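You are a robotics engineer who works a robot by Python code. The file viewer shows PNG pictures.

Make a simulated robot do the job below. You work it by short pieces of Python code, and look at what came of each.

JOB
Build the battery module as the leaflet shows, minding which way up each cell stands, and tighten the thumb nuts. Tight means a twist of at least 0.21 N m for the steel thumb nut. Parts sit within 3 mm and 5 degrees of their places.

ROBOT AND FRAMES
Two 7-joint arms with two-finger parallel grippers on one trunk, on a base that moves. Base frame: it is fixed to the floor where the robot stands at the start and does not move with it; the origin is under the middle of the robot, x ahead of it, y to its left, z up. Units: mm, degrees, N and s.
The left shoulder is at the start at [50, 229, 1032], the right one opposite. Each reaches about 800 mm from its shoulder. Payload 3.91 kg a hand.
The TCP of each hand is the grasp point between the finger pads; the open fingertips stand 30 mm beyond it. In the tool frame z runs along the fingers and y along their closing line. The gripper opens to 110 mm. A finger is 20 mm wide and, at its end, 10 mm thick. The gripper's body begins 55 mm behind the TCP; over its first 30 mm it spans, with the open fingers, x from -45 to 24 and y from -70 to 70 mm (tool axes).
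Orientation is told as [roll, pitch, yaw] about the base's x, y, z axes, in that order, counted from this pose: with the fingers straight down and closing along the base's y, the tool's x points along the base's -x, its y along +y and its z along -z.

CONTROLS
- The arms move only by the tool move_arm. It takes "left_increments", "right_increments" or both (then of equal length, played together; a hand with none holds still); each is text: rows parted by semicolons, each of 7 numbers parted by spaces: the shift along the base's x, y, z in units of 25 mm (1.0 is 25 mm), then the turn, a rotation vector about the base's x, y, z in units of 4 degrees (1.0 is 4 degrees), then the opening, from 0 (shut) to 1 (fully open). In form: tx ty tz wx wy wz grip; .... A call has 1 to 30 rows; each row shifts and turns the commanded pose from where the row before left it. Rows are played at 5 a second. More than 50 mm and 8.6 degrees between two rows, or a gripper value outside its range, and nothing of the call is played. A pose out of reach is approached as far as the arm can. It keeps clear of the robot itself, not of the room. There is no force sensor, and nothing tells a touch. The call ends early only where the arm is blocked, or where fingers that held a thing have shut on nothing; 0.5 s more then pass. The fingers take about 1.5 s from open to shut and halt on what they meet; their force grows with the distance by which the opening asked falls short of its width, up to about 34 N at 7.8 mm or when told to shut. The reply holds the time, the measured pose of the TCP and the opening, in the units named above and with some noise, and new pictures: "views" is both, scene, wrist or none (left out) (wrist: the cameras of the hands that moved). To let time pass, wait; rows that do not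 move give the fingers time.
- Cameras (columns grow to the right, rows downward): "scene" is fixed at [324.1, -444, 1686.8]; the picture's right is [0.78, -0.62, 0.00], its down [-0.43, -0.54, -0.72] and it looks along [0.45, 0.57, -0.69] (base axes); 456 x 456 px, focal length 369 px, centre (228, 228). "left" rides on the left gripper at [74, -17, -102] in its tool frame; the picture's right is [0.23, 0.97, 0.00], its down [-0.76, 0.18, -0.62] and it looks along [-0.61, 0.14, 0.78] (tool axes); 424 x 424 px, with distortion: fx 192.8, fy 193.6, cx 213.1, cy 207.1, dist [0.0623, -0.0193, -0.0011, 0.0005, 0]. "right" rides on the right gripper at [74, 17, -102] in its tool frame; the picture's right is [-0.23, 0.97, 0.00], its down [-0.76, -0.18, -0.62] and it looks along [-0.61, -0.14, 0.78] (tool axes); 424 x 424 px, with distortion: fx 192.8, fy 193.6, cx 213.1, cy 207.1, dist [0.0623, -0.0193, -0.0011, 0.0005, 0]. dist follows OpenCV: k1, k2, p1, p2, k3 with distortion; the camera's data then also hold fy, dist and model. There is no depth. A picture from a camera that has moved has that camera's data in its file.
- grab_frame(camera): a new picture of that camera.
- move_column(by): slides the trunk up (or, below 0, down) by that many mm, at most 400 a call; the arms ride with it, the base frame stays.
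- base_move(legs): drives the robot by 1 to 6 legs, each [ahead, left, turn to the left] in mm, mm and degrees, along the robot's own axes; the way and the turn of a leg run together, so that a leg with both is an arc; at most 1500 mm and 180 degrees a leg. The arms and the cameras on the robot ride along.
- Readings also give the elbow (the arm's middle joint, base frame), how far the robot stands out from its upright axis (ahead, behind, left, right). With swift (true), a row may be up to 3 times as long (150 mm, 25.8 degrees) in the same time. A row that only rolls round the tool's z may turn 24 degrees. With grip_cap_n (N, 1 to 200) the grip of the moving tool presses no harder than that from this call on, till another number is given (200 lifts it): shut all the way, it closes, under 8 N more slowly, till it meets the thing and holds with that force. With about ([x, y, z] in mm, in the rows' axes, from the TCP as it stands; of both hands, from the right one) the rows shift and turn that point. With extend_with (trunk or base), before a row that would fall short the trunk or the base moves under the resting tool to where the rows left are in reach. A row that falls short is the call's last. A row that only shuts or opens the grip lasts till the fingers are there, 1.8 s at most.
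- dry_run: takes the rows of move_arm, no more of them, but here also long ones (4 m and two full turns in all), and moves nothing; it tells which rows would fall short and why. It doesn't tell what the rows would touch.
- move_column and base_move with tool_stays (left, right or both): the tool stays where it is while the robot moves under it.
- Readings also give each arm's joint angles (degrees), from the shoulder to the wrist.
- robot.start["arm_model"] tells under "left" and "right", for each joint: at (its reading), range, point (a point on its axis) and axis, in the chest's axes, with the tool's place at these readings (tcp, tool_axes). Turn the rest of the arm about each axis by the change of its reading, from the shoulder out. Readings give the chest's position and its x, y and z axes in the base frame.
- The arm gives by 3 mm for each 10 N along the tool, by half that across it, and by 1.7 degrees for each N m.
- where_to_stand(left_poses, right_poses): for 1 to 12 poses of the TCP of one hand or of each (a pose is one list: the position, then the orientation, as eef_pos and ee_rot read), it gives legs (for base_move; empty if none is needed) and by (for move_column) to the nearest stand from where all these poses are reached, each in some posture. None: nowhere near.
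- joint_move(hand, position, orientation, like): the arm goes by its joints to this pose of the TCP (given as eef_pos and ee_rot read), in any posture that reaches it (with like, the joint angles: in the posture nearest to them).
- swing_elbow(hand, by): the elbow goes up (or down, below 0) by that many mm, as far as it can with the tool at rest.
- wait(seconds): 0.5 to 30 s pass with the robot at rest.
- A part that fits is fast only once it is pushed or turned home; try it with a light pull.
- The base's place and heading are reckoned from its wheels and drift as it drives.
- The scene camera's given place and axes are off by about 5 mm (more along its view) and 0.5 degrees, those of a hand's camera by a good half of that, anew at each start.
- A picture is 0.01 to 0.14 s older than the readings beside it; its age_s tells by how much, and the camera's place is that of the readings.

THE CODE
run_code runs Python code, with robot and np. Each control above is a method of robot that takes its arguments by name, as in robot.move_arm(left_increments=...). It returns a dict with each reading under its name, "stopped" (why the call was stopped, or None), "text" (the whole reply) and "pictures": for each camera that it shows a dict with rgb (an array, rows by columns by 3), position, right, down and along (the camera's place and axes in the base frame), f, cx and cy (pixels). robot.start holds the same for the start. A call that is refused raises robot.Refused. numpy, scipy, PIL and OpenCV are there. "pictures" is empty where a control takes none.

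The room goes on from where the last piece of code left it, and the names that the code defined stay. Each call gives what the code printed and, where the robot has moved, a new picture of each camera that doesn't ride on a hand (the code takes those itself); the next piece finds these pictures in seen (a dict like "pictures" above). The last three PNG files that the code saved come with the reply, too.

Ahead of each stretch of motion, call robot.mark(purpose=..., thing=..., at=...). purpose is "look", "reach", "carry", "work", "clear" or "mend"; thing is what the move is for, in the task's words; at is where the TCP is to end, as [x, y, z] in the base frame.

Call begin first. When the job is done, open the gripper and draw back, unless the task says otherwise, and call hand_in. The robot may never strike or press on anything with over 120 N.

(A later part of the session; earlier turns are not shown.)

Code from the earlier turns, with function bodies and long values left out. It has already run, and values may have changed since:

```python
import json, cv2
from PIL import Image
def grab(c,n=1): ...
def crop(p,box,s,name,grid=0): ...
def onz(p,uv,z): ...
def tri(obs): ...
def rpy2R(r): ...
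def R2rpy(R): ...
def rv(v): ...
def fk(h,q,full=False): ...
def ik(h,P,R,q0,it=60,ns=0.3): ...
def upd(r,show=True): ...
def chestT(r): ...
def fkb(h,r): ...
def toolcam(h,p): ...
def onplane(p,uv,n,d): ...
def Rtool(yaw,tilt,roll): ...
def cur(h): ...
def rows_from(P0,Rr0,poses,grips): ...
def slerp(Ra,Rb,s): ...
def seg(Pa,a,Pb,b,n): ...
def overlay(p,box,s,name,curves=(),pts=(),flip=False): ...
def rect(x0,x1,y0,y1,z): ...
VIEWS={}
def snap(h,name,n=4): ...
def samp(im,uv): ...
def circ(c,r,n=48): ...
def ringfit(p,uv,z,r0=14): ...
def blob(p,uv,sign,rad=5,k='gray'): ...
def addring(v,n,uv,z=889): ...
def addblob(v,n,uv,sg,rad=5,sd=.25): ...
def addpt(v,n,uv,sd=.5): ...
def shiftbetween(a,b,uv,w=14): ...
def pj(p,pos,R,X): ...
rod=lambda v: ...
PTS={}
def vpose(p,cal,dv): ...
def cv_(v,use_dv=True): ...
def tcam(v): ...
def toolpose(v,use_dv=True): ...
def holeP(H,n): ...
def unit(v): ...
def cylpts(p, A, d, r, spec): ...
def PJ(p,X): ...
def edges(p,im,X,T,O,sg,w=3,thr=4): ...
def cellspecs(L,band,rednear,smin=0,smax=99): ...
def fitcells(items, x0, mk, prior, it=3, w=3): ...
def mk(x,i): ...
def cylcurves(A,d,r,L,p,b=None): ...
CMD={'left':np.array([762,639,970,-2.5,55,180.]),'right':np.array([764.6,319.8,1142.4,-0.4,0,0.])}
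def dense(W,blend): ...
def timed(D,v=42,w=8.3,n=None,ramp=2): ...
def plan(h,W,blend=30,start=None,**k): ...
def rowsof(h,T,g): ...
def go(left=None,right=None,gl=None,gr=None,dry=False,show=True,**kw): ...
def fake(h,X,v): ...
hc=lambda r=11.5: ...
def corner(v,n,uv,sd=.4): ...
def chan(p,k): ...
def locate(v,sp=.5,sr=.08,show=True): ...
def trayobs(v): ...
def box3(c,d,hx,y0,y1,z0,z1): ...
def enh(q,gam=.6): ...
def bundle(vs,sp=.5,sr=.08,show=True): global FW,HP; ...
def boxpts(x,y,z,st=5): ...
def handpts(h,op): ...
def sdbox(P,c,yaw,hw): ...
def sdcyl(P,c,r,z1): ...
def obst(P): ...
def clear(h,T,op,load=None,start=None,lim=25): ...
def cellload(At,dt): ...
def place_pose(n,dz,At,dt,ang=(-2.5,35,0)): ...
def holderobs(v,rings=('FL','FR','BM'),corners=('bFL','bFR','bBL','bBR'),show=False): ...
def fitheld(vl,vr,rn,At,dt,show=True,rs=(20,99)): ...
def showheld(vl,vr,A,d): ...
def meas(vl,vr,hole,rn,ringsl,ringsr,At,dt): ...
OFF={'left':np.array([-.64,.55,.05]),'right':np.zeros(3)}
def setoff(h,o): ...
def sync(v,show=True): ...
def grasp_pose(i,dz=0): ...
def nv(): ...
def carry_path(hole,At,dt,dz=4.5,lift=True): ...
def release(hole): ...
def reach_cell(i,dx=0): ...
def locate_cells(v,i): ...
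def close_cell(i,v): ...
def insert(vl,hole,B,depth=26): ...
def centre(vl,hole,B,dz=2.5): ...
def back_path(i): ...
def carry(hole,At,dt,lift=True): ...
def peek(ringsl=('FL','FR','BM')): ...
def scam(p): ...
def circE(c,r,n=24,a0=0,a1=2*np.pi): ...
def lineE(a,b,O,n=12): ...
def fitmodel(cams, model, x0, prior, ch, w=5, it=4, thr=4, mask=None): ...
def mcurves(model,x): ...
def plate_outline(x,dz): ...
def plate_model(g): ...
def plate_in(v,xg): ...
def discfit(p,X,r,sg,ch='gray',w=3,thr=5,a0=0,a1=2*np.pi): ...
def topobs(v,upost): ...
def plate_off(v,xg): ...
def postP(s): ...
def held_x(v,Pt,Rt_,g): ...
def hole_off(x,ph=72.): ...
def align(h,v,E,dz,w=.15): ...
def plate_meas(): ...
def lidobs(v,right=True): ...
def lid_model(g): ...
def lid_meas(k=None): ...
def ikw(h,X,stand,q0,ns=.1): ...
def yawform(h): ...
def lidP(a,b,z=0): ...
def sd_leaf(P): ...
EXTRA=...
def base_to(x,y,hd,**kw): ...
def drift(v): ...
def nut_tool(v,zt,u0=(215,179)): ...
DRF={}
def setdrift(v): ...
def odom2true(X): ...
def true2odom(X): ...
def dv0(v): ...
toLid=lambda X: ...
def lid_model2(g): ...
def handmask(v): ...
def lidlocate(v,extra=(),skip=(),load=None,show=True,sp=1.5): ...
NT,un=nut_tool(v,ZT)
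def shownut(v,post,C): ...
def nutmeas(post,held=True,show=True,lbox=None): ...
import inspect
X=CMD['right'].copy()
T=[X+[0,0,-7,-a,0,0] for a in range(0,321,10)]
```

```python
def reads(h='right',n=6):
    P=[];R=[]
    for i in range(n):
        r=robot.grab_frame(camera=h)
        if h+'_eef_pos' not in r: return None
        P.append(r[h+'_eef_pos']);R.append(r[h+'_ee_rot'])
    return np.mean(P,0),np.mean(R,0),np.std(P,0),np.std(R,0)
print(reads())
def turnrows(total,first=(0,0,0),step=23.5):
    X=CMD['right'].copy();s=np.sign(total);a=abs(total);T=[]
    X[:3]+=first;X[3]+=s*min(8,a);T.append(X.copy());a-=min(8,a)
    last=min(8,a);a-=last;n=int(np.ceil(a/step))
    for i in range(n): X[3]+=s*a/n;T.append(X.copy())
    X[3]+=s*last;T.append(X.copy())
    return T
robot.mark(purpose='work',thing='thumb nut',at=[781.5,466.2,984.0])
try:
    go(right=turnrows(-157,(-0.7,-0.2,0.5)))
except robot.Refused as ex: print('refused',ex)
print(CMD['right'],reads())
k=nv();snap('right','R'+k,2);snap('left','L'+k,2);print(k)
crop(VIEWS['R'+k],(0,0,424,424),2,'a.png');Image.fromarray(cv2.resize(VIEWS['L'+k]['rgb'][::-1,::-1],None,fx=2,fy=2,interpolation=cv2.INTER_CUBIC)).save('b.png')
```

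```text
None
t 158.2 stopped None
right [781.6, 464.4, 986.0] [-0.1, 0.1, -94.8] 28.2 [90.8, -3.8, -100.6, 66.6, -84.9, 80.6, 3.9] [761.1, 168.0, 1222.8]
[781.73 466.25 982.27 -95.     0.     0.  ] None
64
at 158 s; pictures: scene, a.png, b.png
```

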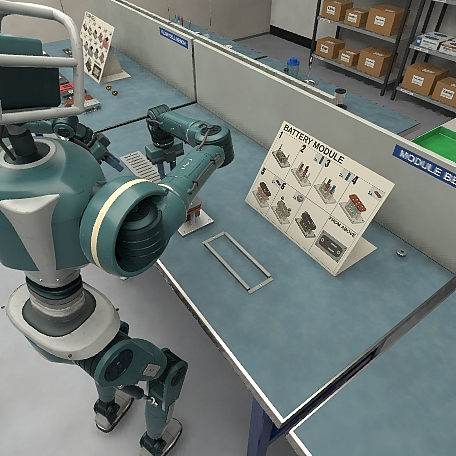

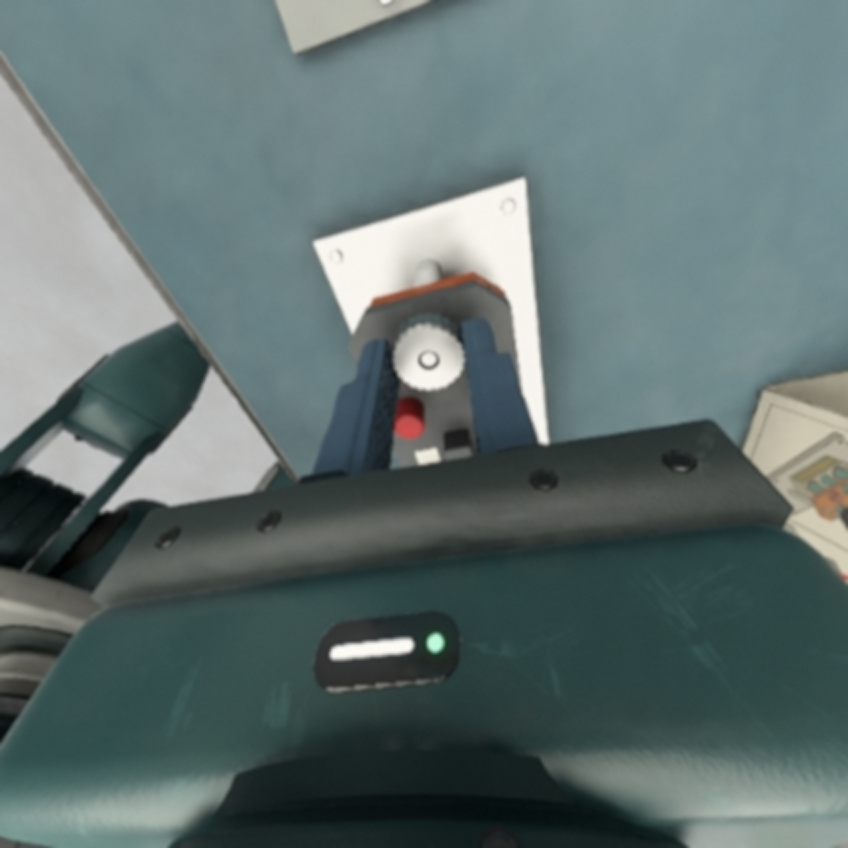

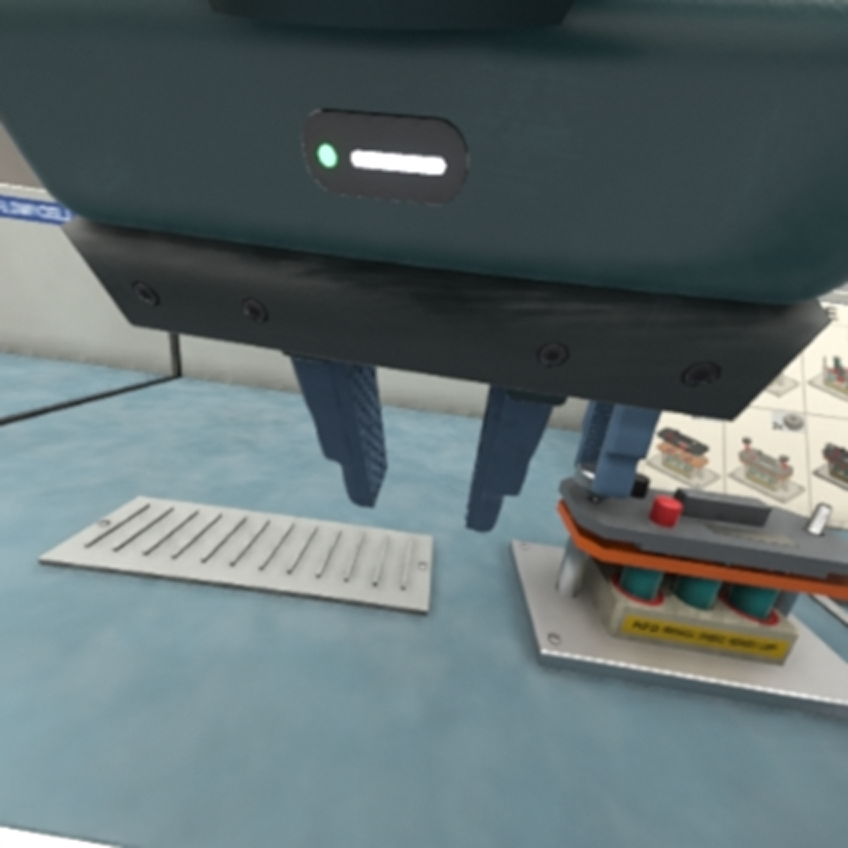

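```python
go(right=turnrows(-160,(-0.3,-0.8,-0.3)))
print(CMD['right'])
k=nv();snap('right','R'+k,2);snap('left','L'+k,2);print(k)
def side(names,box,s,name,flip=False):
    x0,y0,x1,y1=box
    ims=[cv2.resize(VIEWS[n]['rgb'][y0:y1,x0:x1],None,fx=s,fy=s,interpolation=cv2.INTER_CUBIC) for n in names]
    if flip: ims=[i[::-1,::-1] for i in ims]
    Image.fromarray(np.concatenate(ims,1)).save(name)
side(['R63','R64','R'+k],(185,140,245,210),7,'a.png');side(['L63','L64','L'+k],(90,160,150,215),7,'b.png',True)
```

```text
t 160.4 stopped None
right [781.8, 465.4, 984.9] [-0.2, 0.1, 105.0] 28.2 [93.2, -4.3, -104.3, 66.8, -81.3, 78.0, 164.1] [755.0, 172.1, 1235.9]
[ 781.43  465.45  981.97 -255.      0.      0.  ]
65
at 160 s; pictures: scene, a.png, b.png
```

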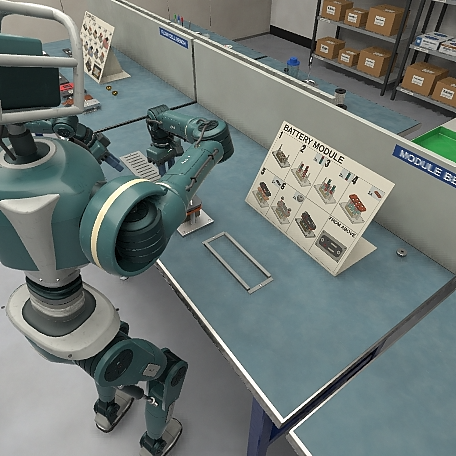

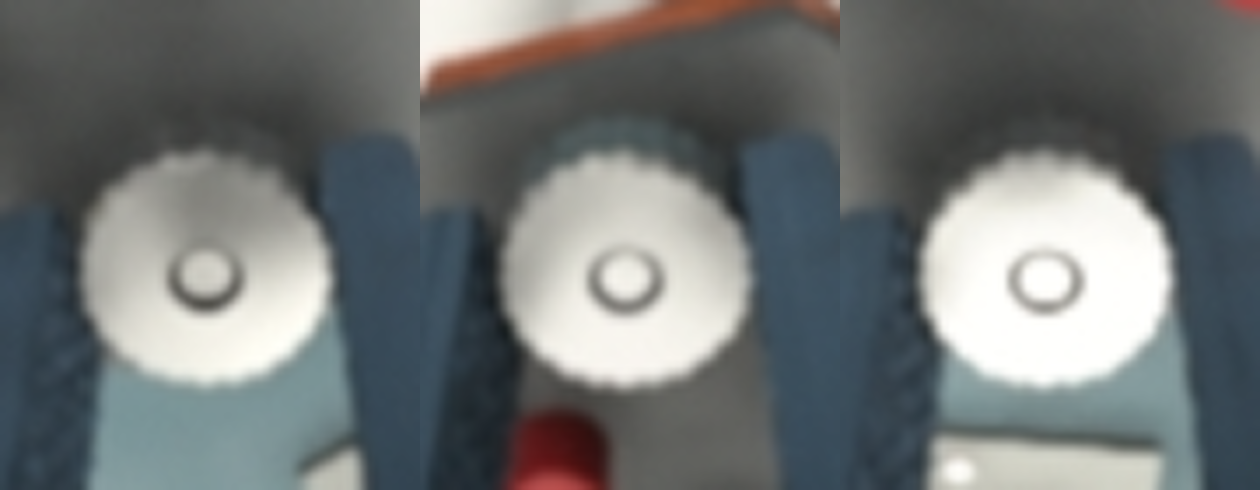

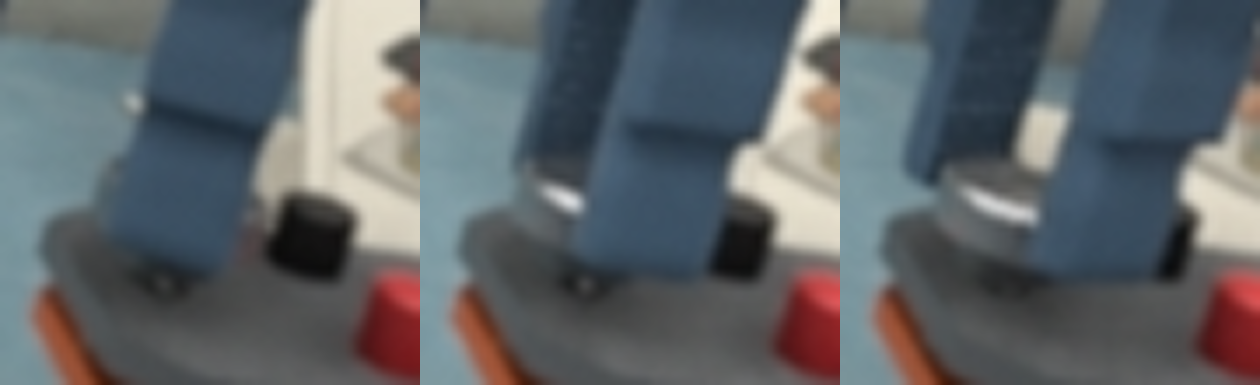

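```python
def rewind(to=75,dz=0,op=35,dxy=(0,0),close=True):
    X=CMD['right'].copy();T=[X]+turnrows(to-X[3],(dxy[0],dxy[1],dz));g=[op]*len(T)
    if close: T.append(T[-1]);g.append(0)
    return go(right=T,gr=g)
def stroke(a,dz0=-1,dz1=-1):
    T=turnrows(-a,(0,0,dz0));T[-1][2]+=dz1
    return go(right=T)
def look2(prev=None):
    k=nv();snap('right','R'+k,2);snap('left','L'+k,2);print('view',k,'CMD',CMD['right'])
    ks=[str(int(k)-2),str(int(k)-1),k] if prev is None else prev+[k]
    side(['R'+a for a in ks],(185,140,245,210),7,'a.png');side(['L'+a for a in ks],LBOX,7,'b.png',True);return k
LBOX=(90,160,150,215)
robot.mark(purpose='work',thing='thumb nut',at=[781.5,465.4,982.0])
r=rewind(75,0.5)
if not r['stopped'] and 26<r['right_opening']<30: stroke(331)
look2()
```

```text
t 165.0 stopped None
right [781.3, 463.1, 984.2] [-0.1, 0.0, 74.9] 28.3 [88.6, -3.2, -97.4, 67.3, -88.7, 82.7, -165.2] [759.7, 167.6, 1212.1]
t 168.6 stopped None
right [782.2, 462.3, 982.4] [-0.4, 0.3, 103.6] 28.2 [93.8, -4.3, -104.9, 67.2, -81.0, 77.8, 165.6] [758.0, 173.0, 1233.5]
view 66 CMD [ 781.43  465.45  980.47 -256.      0.      0.  ]
at 169 s; pictures: scene, a.png, b.png
```

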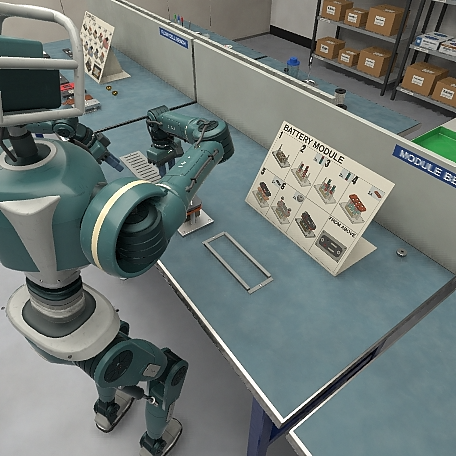

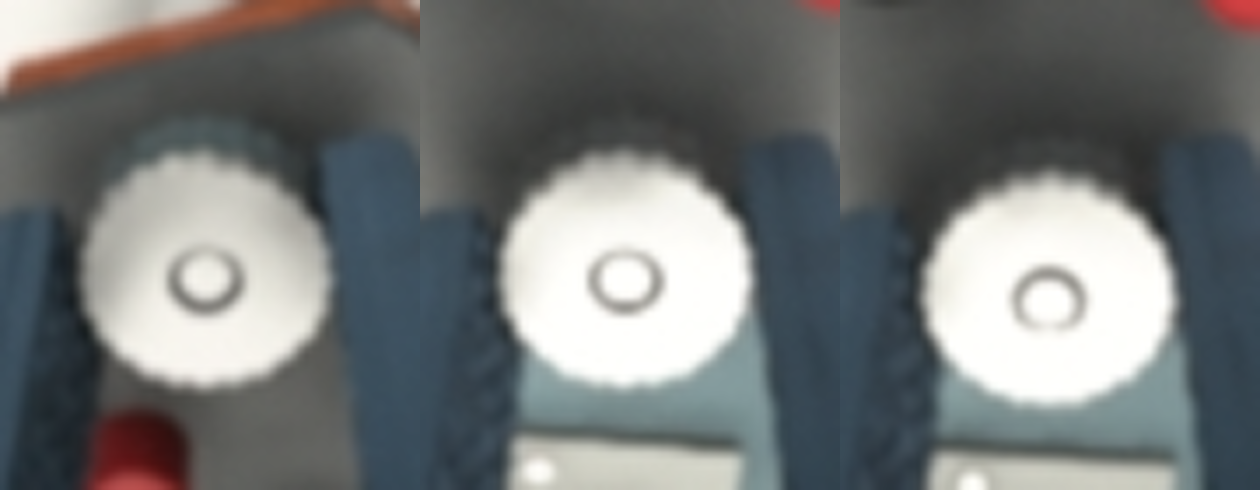

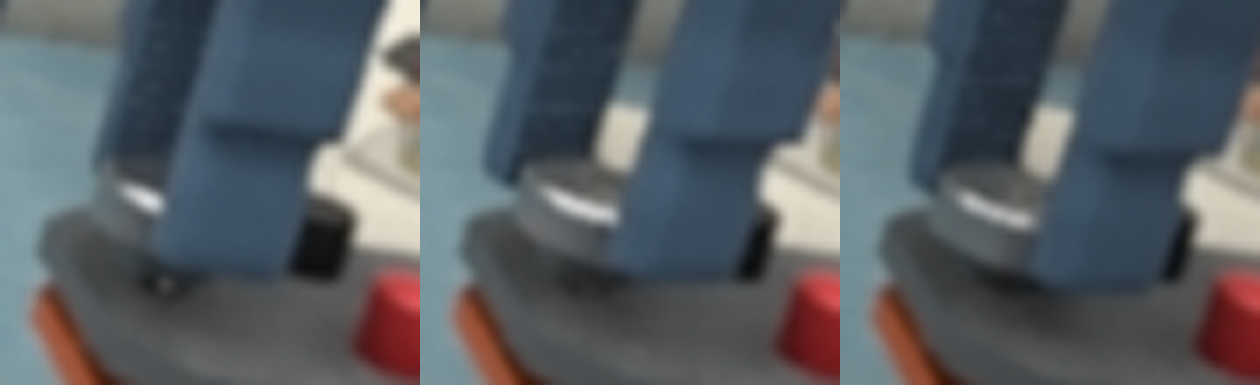

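```python
robot.mark(purpose='work',thing='thumb nut',at=[781.5,465.4,980.0])
r=rewind(75,0.3,dxy=(0,1.8),close=False)
k=look2()
def nutpos(v,ztop):
    # nut centre in tool frame assuming top at given height (reading frame)
    p=VIEWS[v];zt=p['st']['right_eef_pos'][2]-ztop
    t=tcam(v);o=nut_tool(v,zt,un);return o
print(nutpos('R65',984.9-21.65),nutpos('R66',984.9-21.65-1.85),nutpos('R'+k,984.9-21.65-1.85))
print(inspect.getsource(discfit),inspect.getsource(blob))
```

```text
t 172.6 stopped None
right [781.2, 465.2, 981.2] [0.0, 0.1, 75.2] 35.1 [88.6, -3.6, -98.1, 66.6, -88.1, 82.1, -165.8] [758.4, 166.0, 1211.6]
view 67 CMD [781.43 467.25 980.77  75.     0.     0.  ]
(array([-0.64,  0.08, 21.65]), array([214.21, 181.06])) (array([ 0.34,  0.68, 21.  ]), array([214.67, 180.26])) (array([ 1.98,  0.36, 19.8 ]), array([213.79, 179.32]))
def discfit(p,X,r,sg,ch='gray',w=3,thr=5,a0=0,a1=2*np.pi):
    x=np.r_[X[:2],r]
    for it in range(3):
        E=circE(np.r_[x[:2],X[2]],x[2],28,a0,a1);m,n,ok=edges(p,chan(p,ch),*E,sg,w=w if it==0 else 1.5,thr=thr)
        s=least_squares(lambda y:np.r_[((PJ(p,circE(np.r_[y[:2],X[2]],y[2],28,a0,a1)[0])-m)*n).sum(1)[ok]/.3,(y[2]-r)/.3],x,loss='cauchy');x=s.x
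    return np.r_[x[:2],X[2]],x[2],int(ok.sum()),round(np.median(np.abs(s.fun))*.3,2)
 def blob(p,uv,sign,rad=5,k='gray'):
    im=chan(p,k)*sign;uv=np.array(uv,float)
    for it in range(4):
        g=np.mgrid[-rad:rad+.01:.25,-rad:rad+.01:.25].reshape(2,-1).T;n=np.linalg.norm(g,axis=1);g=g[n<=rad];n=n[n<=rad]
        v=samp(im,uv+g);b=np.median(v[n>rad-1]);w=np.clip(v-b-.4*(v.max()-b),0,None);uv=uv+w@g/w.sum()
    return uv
at 173 s; pictures: scene, a.png, b.png
```

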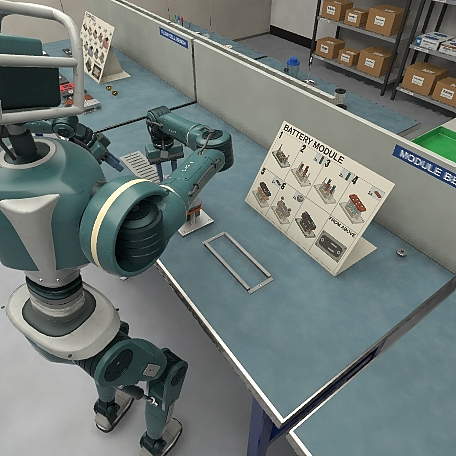

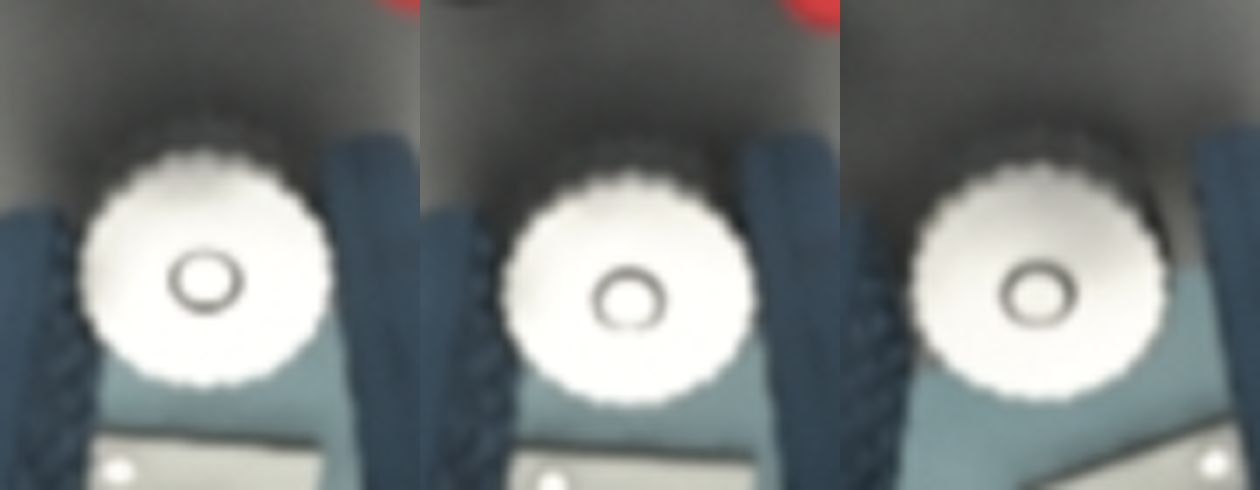

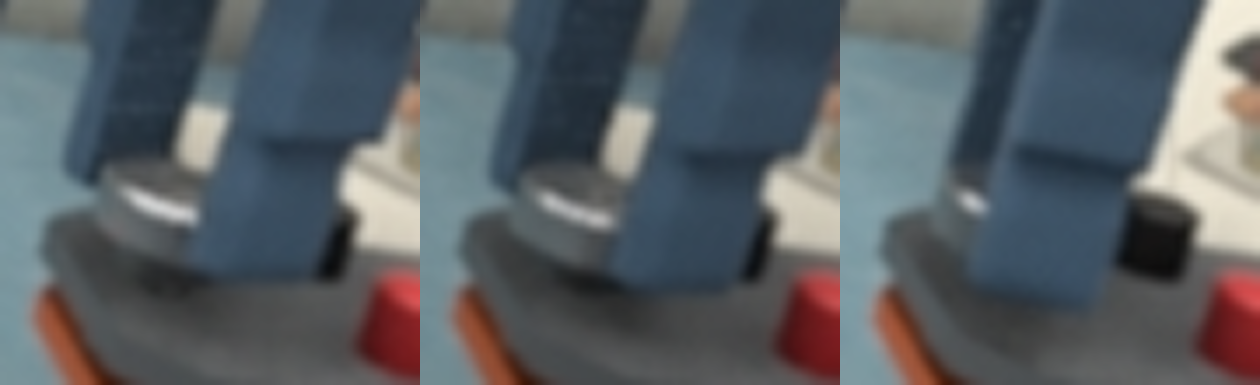

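```python
def cstroke(a,dz0=-1,dz1=-1,dxy=(0,0)):
    T=turnrows(-a,(dxy[0],dxy[1],dz0));T[-1][2]+=dz1
    return go(right=[CMD['right'].copy()]+T,gr=0)
r=cstroke(331,-.8,-.8)
k=look2()
```

```text
t 176.6 stopped None
right [781.3, 464.3, 980.0] [-0.2, -0.1, 104.1] 28.3 [93.6, -4.5, -105.5, 66.8, -80.4, 76.9, 164.9] [757.5, 174.7, 1232.0]
view 68 CMD [ 781.43  467.25  979.17 -256.      0.      0.  ]
at 177 s; pictures: scene, a.png, b.png
```

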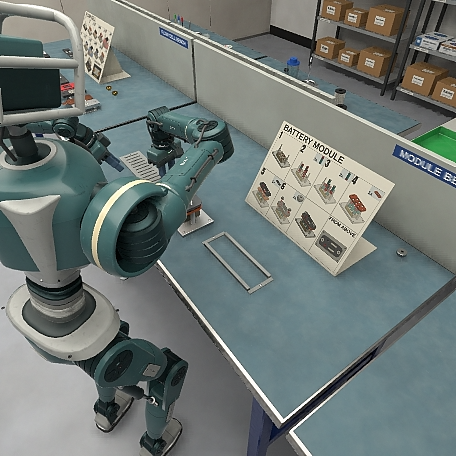

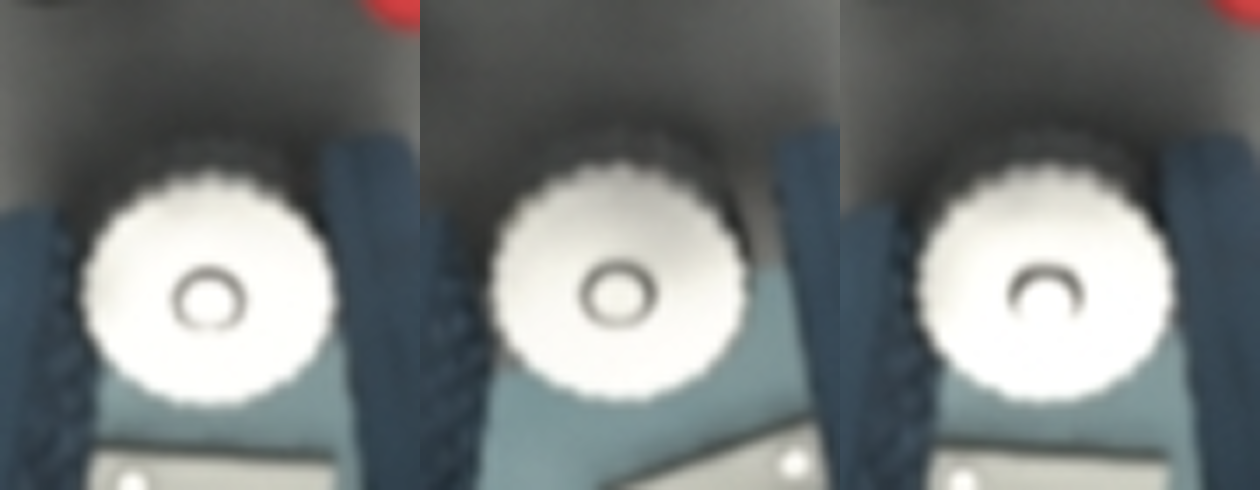

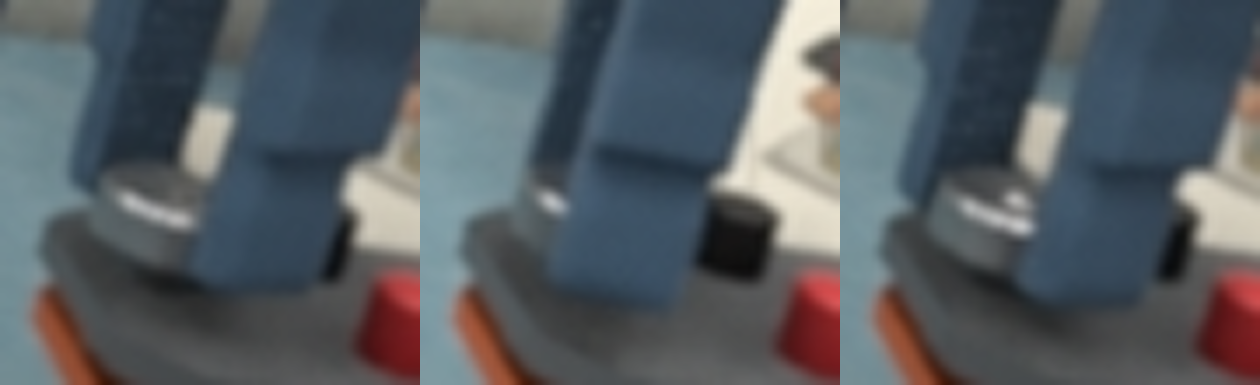

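```python
def knurl(v,zt,N=None,show=True):
    t=tcam(v);im=chan(VIEWS[v],'gray');c=np.array([0,0,zt],float);th=np.radians(np.arange(0,360,1.));rr=np.arange(10,19,.1)
    D=np.c_[np.cos(th),np.sin(th),0*th]
    for it in range(3):
        P=c+D[:,None]*rr[None,:,None];S=samp(im,PJ(t,P.reshape(-1,3))).reshape(len(th),-1)
        g=np.clip(-np.gradient(S,axis=1),0,None)**3;e=(g*rr).sum(1)/g.sum(1)
        A=np.c_[D[:,:2],np.ones(len(th))];s=np.linalg.lstsq(A,e,rcond=None)[0];c[:2]+=s[:2]
    res=e-A@s;F=np.fft.rfft(res)/180
    n=N or 12+np.argmax(np.abs(F[12:60]));ph=(-np.degrees(np.angle(F[n]))/n)%(360/n)
    if show: print(v,'c',c,'r %.2f'%s[2],'N',n,'amp %.3f'%abs(F[n]),'phase %.2f'%ph)
    return c,s[2],ph
for v,zt in(('R62',21.65),('R63',21.65),('R64',21.65),('R65',21.65),('R66',21),('R67',19.8),('R68',20)): knurl(v,zt)
```

```text
R62 c [ 1.2   0.18 21.65] r 14.03 N 24 amp 0.104 phase 13.18
R63 c [ 1.21  0.16 21.65] r 14.03 N 24 amp 0.099 phase 13.21
R64 c [ 0.86  0.01 21.65] r 13.97 N 24 amp 0.113 phase 13.45
R65 c [ 0.69  0.14 21.65] r 14.06 N 24 amp 0.124 phase 13.24
R66 c [-1.42  0.02 21.  ] r 14.05 N 24 amp 0.132 phase 13.61
R67 c [ 0.56 -0.76 19.8 ] r 14.07 N 24 amp 0.105 phase 14.96
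R68 c [ 0.01 -0.04 20.  ] r 14.15 N 24 amp 0.121 phase 14.83
at 177 s; pictures: none, as the robot has not moved
```

```python
robot.mark(purpose='work',thing='thumb nut',at=[781.4,465.2,979.0])
r=rewind(75,0,close=False);k=nv();snap('right','R'+k,2);c,_,ph0=knurl('R'+k,20)
def dph(a,b): return (a-b+7.5)%15-7.5
if np.hypot(*c[:2])<1.8:
    for i,a in enumerate((133,99,99)):
        r=cstroke(a,-.3,-.3) if i==0 else stroke(a,-.25,-.25)
        k=nv();snap('right','R'+k,2);snap('left','L'+k,2);c,_,ph=knurl('R'+k,20)
        lag=(r['right_ee_rot'][2]-CMD['right'][3]+180)%360-180;print('lag',lag,'dphase',dph(ph,ph0))
        if r['stopped'] or lag>.7 or abs(dph(ph,ph0))>1: break
side(['R67','R68','R'+k],(185,140,245,210),7,'a.png')
if 'L'+k in VIEWS: side(['L67','L68','L'+k],LBOX,7,'b.png',True)
```

```text
t 180.6 stopped None
right [781.1, 465.7, 980.8] [-0.1, 0.3, 75.2] 35.5 [88.5, -4.0, -97.8, 66.2, -88.4, 82.6, -165.8] [755.9, 175.7, 1211.3]
R69 c [ 1.33 -1.74 20.  ] r 14.15 N 24 amp 0.108 phase 1.50
at 181 s; pictures: scene, a.png
```

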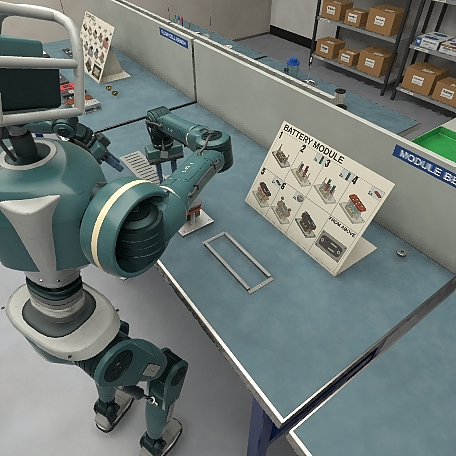

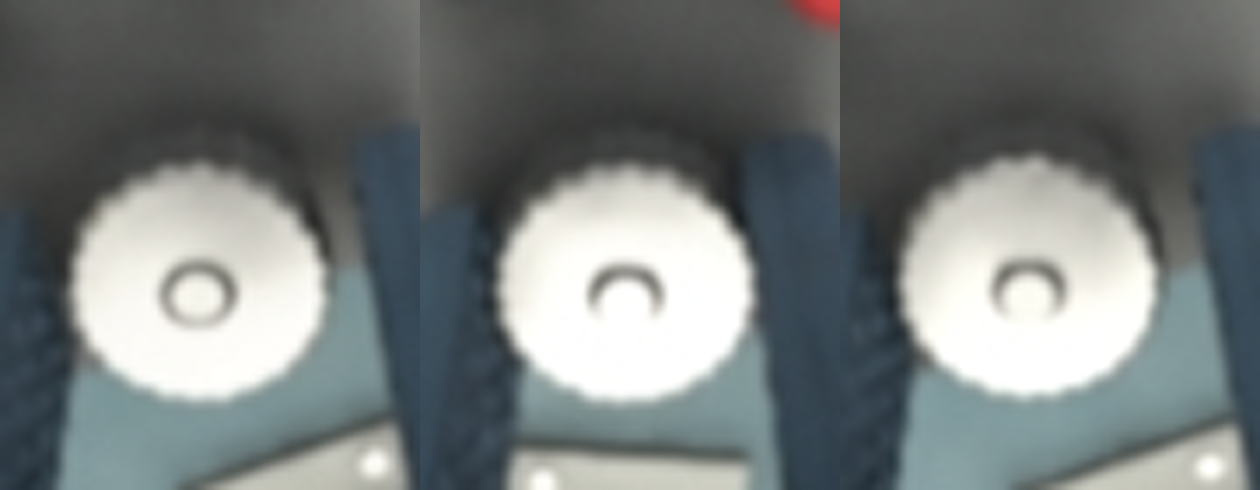

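```python
for i,a in enumerate((133,99,99)):
    r=cstroke(a,-.3,-.3,(1.2,-.5)) if i==0 else stroke(a,-.25,-.25)
    k=nv();snap('right','R'+k,2);snap('left','L'+k,2);c,_,ph=knurl('R'+k,20.8)
    lag=(r['right_ee_rot'][2]-CMD['right'][3]+180)%360-180;print('lag',lag,'dphase',dph(ph,ph0))
    if r['stopped'] or lag>.7 or abs(dph(ph,ph0))>1: break
side(['R67','R68','R'+k],(185,140,245,210),7,'a.png')
side(['L67','L68','L'+k],LBOX,7,'b.png',True)
```

```text
t 182.9 stopped None
right [784.5, 463.1, 980.3] [-0.2, 0.0, -58.0] 28.1 [89.1, -3.6, -99.4, 66.4, -87.0, 81.2, -33.0] [761.1, 171.1, 1210.8]
R70 c [ 0.78 -0.14 20.8 ] r 14.28 N 24 amp 0.106 phase 1.41
lag -5.684341886080802e-14 dphase -0.09512381864652397
t 184.4 stopped None
right [780.9, 463.3, 978.4] [-0.1, -0.1, -156.8] 28.1 [90.9, -3.9, -102.0, 66.7, -84.1, 79.3, 65.9] [757.4, 168.9, 1224.0]
R71 c [ 0.5 -0.2 20.8] r 14.07 N 24 amp 0.102 phase 1.28
lag 0.1999999999999318 dphase -0.2191508993777127
t 186.0 stopped None
right [782.3, 465.2, 978.5] [-0.1, 0.0, 104.1] 28.1 [92.5, -4.5, -104.4, 66.4, -81.8, 77.6, 164.8] [757.6, 171.0, 1227.7]
R72 c [ 0.59 -0.13 20.8 ] r 14.26 N 24 amp 0.106 phase 0.76
lag 0.09999999999990905 dphase -0.7463258044150596
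at 186 s; pictures: scene, a.png, b.png
```

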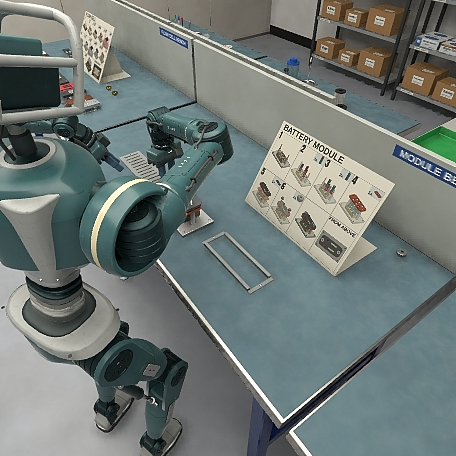

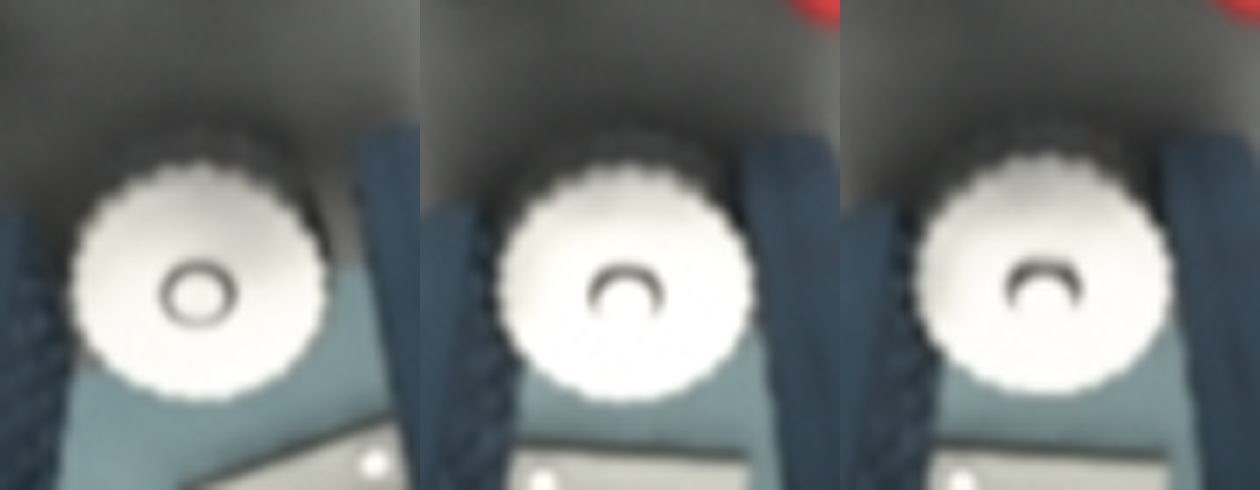

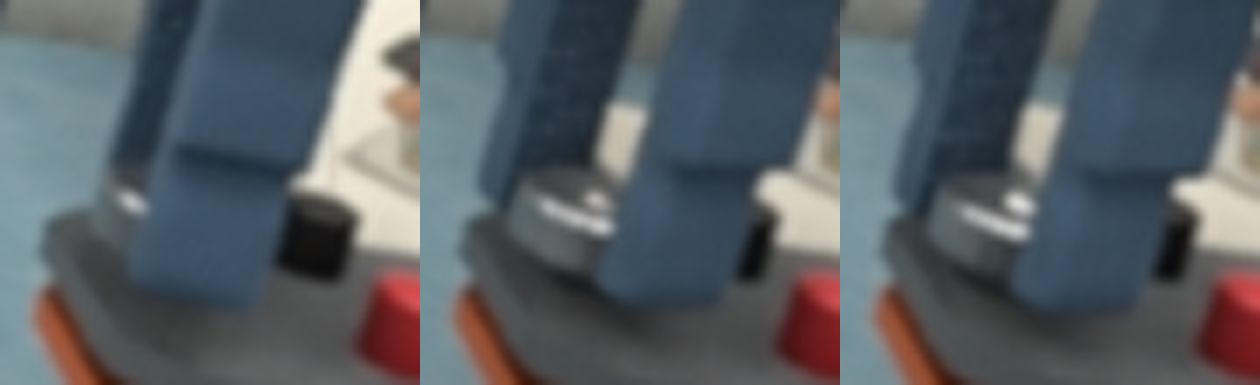

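```python
robot.mark(purpose='work',thing='thumb nut',at=[781.8,465.0,978.0])
r=rewind(75,0.5,close=False,dxy=(-.3,0));k=nv();snap('right','R'+k,2);c,_,ph0=knurl('R'+k,21.5)
def runparts(parts,zt,ph0,dz=-.2,dxy=(0,0),first=True):
    for i,a in enumerate(parts):
        r=cstroke(a,dz,dz,dxy) if i==0 and first else stroke(a,dz,dz)
        k=nv();snap('right','R'+k,2);snap('left','L'+k,2);c,_,ph=knurl('R'+k,zt)
        lag=(r['right_ee_rot'][2]-CMD['right'][3]+180)%360-180;print('lag %.2f'%lag,'dphase %.2f'%dph(ph,ph0))
        if r['stopped'] or lag>.7 or abs(dph(ph,ph0))>1.5: break
    return k,ph
if abs(c[0])<2 and abs(c[1])<2.3:
    k,ph=runparts((86,86,80,79),21.5,ph0)
    side(['R68','R72','R'+k],(185,140,245,210),7,'a.png')
    side(['L68','L72','L'+k],LBOX,7,'b.png',True)
```

```text
t 190.0 stopped None
right [782.5, 466.3, 980.4] [0.0, -0.1, 75.0] 35.1 [88.2, -3.6, -97.8, 66.6, -88.7, 82.2, -165.7] [760.2, 170.9, 1209.4]
R73 c [ 0.33 -0.29 21.5 ] r 14.16 N 24 amp 0.104 phase 2.12
t 191.9 stopped None
right [784.2, 464.2, 978.3] [-0.2, 0.1, -11.2] 27.9 [89.8, -3.8, -99.7, 66.2, -86.1, 81.2, -79.8] [759.5, 168.5, 1217.3]
R74 c [ 0.6  -0.03 21.5 ] r 14.18 N 24 amp 0.079 phase 2.12
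lag -0.20 dphase -0.00
t 193.3 stopped None
right [781.5, 465.3, 978.9] [0.0, 0.2, -96.3] 29.3 [90.5, -3.9, -100.9, 66.6, -85.2, 80.1, 5.5] [758.8, 170.8, 1220.0]
R75 c [-1.08 -0.33 21.5 ] r 14.24 N 24 amp 0.104 phase 2.57
lag 0.70 dphase 0.45
t 194.6 stopped None
right [780.5, 464.5, 977.6] [0.3, 0.2, -176.2] 28.6 [91.3, -4.3, -102.4, 66.4, -83.8, 79.3, 85.4] [755.8, 167.0, 1222.7]
R76 c [-0.84 -0.5  21.5 ] r 14.38 N 24 amp 0.172 phase 12.76
lag 0.80 dphase -4.36
at 195 s; pictures: scene, a.png, b.png
```

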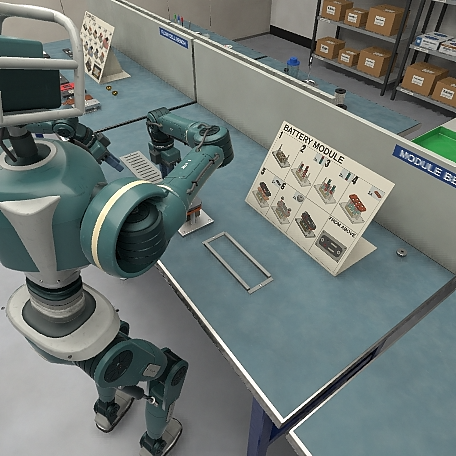

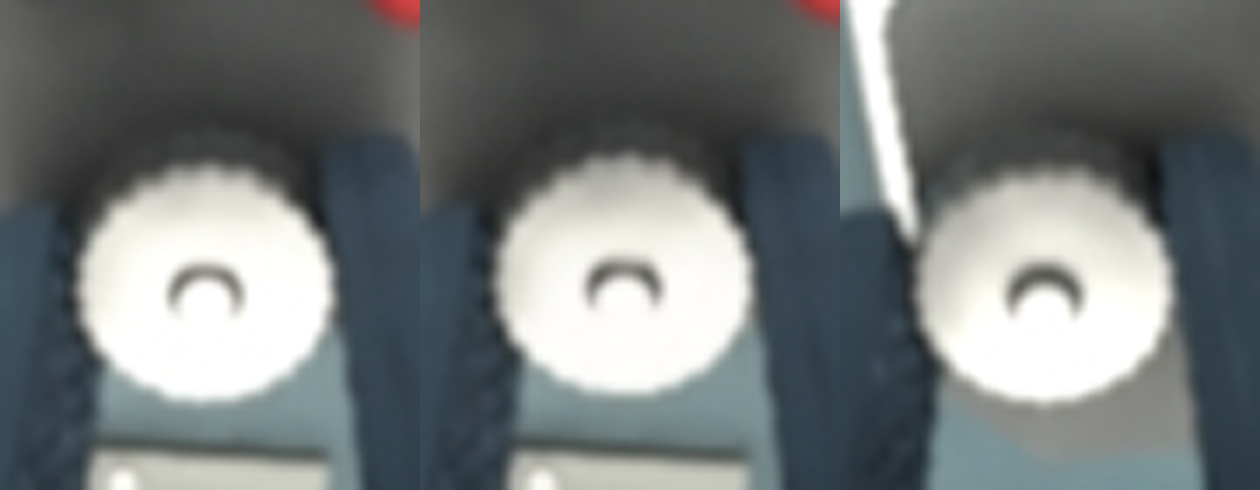

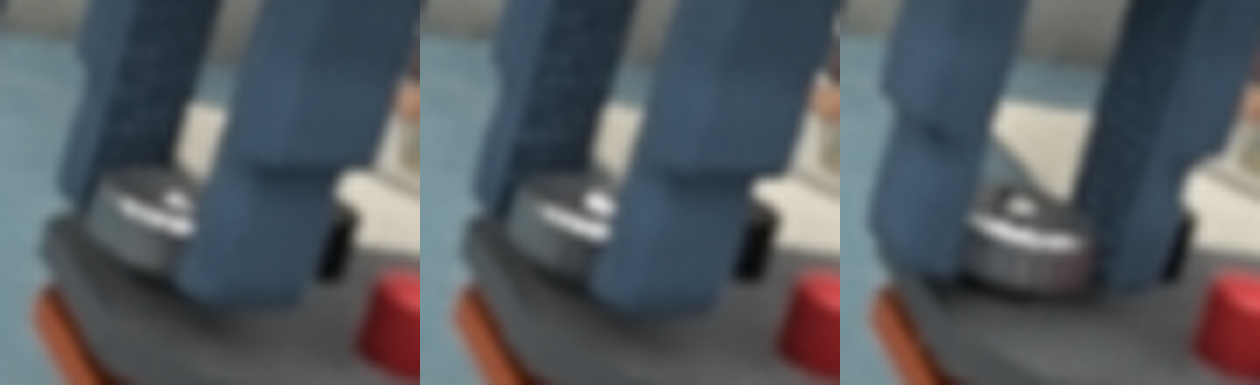

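```python
print([n for n,f in EXTRA]);print({k:np.round(v,1).tolist() for k,v in PTS.items()})
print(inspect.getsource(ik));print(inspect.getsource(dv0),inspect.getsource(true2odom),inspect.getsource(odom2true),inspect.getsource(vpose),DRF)
q0=np.array([75,10,-70,40,-60,50,40.])
for stand in [(375,-50,25),(365,-50,25),(370,-50,35),(360,-50,35),(370,-20,35),(360,-60,20)]:
  for cz in (1221,1180):
    for yaw,tilt in[(15,35),(25,35),(25,31),(15,40)]:
        R=Rtool(yaw,tilt,180);P=np.array([1188,-177,865.])-R@[-4,0,23]
        print(stand,cz,yaw,tilt,np.round(P),ikw('right',np.r_[P,yaw,tilt,180],np.array([stand[0],stand[1],cz,stand[2]]),q0))
```

```text
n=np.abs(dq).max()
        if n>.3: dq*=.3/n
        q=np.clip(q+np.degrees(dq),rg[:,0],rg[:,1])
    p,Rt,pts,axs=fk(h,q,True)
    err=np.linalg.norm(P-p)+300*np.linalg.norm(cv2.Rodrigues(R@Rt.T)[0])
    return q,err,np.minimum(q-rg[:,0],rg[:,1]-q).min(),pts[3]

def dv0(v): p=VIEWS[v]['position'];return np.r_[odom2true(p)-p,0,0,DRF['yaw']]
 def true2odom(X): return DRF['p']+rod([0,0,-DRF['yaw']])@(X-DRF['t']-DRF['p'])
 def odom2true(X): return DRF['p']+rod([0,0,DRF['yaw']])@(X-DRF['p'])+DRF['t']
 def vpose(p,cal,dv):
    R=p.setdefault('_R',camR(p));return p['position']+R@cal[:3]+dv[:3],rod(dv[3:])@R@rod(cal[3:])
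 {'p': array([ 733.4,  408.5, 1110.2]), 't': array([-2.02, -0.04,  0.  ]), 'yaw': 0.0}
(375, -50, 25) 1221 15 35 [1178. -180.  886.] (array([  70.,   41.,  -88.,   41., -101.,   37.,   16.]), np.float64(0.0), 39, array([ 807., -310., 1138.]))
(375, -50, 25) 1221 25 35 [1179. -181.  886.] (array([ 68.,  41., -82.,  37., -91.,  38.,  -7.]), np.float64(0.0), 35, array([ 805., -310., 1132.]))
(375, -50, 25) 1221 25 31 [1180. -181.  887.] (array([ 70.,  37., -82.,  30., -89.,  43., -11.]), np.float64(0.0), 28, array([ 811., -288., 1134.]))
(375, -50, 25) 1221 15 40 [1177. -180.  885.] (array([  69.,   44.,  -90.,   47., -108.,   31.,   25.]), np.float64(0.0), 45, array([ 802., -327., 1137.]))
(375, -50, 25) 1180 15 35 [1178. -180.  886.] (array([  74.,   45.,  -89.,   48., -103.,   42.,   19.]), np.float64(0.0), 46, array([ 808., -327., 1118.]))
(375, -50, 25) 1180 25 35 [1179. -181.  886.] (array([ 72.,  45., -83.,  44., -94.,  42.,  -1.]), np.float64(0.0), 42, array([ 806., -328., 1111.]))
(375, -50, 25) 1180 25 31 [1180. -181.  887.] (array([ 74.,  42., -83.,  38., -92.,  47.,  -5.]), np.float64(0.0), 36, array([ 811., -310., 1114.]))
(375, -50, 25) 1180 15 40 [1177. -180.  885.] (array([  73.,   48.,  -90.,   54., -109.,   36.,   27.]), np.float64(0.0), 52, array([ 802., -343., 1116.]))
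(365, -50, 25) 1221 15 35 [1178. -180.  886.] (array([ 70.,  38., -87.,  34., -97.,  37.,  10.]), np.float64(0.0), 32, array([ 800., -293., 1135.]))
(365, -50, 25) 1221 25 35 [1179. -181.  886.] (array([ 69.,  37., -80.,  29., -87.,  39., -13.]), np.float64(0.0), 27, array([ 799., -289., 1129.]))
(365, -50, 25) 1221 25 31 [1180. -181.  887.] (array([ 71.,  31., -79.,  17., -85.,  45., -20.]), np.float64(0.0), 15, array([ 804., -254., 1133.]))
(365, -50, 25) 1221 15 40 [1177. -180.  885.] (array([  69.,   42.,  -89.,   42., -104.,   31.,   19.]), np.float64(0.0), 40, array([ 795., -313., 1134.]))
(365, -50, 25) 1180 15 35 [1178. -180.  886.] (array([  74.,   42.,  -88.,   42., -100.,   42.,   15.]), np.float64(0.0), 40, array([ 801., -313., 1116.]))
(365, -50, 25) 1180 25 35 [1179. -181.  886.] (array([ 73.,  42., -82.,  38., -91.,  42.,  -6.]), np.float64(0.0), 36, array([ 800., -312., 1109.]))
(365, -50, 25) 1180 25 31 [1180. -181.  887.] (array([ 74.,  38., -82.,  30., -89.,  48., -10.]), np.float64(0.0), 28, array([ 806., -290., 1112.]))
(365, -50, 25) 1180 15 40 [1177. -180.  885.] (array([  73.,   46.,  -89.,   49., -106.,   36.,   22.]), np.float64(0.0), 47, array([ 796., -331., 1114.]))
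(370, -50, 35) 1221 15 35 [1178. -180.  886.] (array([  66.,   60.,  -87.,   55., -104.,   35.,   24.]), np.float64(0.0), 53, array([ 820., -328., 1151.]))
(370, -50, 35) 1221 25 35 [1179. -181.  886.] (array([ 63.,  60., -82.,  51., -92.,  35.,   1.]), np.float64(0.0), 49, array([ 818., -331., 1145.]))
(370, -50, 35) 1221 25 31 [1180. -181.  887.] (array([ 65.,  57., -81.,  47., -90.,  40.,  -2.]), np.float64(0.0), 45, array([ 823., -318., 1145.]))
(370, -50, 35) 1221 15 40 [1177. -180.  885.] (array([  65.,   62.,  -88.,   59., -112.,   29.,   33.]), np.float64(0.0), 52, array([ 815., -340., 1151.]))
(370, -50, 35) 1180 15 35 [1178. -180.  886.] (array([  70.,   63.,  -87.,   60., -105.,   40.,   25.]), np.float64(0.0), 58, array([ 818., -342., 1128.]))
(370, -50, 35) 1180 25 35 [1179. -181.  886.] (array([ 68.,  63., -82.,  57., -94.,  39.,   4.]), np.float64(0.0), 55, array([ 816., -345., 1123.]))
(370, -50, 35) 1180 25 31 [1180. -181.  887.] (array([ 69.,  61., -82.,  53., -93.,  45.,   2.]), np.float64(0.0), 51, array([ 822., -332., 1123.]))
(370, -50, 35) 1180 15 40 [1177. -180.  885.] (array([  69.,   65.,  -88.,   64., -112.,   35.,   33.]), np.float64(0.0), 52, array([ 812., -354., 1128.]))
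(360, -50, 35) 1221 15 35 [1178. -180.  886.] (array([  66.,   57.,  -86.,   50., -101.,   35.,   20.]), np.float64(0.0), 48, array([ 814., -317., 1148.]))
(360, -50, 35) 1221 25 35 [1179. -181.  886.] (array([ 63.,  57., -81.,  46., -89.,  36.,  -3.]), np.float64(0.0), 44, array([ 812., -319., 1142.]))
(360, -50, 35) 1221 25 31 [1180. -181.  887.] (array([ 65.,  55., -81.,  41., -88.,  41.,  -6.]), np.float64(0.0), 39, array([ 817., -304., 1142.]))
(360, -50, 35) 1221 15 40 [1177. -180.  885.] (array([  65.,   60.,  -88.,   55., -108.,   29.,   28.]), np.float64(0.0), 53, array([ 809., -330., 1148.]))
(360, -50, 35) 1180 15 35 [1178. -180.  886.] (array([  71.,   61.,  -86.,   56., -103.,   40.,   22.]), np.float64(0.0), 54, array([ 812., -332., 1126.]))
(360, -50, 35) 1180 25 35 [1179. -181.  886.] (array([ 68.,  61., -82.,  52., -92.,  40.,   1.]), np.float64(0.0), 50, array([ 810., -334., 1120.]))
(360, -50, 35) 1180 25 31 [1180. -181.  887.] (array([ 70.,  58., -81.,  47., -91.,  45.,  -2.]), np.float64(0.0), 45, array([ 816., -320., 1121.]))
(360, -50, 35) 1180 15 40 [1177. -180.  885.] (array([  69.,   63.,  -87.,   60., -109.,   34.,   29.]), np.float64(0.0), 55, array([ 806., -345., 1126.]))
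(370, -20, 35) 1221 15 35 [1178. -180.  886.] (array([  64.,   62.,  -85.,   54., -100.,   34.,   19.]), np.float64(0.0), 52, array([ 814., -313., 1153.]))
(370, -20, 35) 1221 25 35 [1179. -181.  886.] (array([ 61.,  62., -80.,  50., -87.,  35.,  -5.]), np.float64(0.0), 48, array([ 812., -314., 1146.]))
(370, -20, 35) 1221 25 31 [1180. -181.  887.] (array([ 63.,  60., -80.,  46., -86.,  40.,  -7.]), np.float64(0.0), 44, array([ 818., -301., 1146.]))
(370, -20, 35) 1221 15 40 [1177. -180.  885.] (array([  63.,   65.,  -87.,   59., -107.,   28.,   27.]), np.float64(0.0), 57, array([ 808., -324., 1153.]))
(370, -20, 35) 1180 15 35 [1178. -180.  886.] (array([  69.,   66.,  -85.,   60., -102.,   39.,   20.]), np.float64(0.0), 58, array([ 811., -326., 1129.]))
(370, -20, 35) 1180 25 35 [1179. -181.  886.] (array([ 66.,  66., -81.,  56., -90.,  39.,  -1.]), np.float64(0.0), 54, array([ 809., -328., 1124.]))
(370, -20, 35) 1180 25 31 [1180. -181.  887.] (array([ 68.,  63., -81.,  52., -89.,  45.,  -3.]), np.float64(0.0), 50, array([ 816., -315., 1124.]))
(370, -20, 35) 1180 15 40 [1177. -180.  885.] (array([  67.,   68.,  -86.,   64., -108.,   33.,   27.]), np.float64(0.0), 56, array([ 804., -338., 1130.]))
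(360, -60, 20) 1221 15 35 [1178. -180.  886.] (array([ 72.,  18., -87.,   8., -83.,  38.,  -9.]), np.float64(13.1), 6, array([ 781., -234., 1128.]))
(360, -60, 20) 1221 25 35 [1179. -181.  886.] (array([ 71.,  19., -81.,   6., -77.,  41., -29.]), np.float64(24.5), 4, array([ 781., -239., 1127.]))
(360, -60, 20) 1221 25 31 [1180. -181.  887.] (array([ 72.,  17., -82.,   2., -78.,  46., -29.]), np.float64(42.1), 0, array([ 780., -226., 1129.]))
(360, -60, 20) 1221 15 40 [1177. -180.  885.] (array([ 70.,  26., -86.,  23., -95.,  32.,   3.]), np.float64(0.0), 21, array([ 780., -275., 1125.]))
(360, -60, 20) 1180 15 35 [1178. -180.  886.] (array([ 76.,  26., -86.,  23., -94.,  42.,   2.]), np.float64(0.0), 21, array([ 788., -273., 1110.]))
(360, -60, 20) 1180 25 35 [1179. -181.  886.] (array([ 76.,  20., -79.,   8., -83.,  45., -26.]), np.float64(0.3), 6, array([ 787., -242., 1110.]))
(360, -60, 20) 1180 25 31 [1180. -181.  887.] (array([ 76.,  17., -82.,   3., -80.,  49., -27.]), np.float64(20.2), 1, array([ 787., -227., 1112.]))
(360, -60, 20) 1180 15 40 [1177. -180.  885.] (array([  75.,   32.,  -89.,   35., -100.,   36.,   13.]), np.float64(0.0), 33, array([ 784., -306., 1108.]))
at 195 s; pictures: none, as the robot has not moved
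```

```python
print([n for n,f in EXTRA]);print({k:np.round(v,1).tolist() for k,v in PTS.items()})
s=grab('scene',4);crop(s,(0,0,456,456),3,'a.png',20);S0=s
```

```text
['lid', 'handle', 'red', 'black', 'leaflet', 'wall']
{'sR': [795.4, 575.7, 858.4], 'sL': [807.4, 831.9, 858.4], 'lidL': [911.0, 397.1, 867.1], 'bFL': [723.5, 501.6, 862.0], 'bBL': [841.2, 496.2, 862.0], 'postL': [781.0, 466.2, 961.4], 'shL': [781.1, 466.3, 917.0], 'redtop': [888.9, 362.3, 880.7], 'tFR': [750.5, 571.0, 856.7], 'tBR': [840.3, 567.3, 856.8], 'hBL': [817.5, 448.0, 888.1], 'hanFL': [899.2, 343.2, 881.8], 'tBL': [852.9, 836.8, 856.8], 'railL': [789.8, 230.4, 857.5], 'bFR': [714.3, 293.1, 862.0], 'bBR': [831.4, 288.4, 862.0], 'postR': [774.1, 322.5, 961.4], 'shR': [774.2, 322.8, 917.5], 'lidR': [897.3, 253.8, 867.1], 's1': [752.7, 402.1, 941.2], 's2': [765.0, 401.2, 941.2], 's3': [790.5, 400.1, 941.2], 's4': [802.6, 399.7, 941.2], 's6': [762.5, 351.4, 941.2], 's5': [750.2, 352.0, 941.2], 's7': [788.0, 350.1, 941.2], 's8': [800.1, 349.5, 941.2], 'redT': [760.1, 430.8, 954.8], 'blackT': [798.0, 428.9, 954.8], 'holeL': [780.8, 465.8, 940.8], 'holeR': [773.7, 322.0, 940.8]}
at 195 s; pictures: a.png
```

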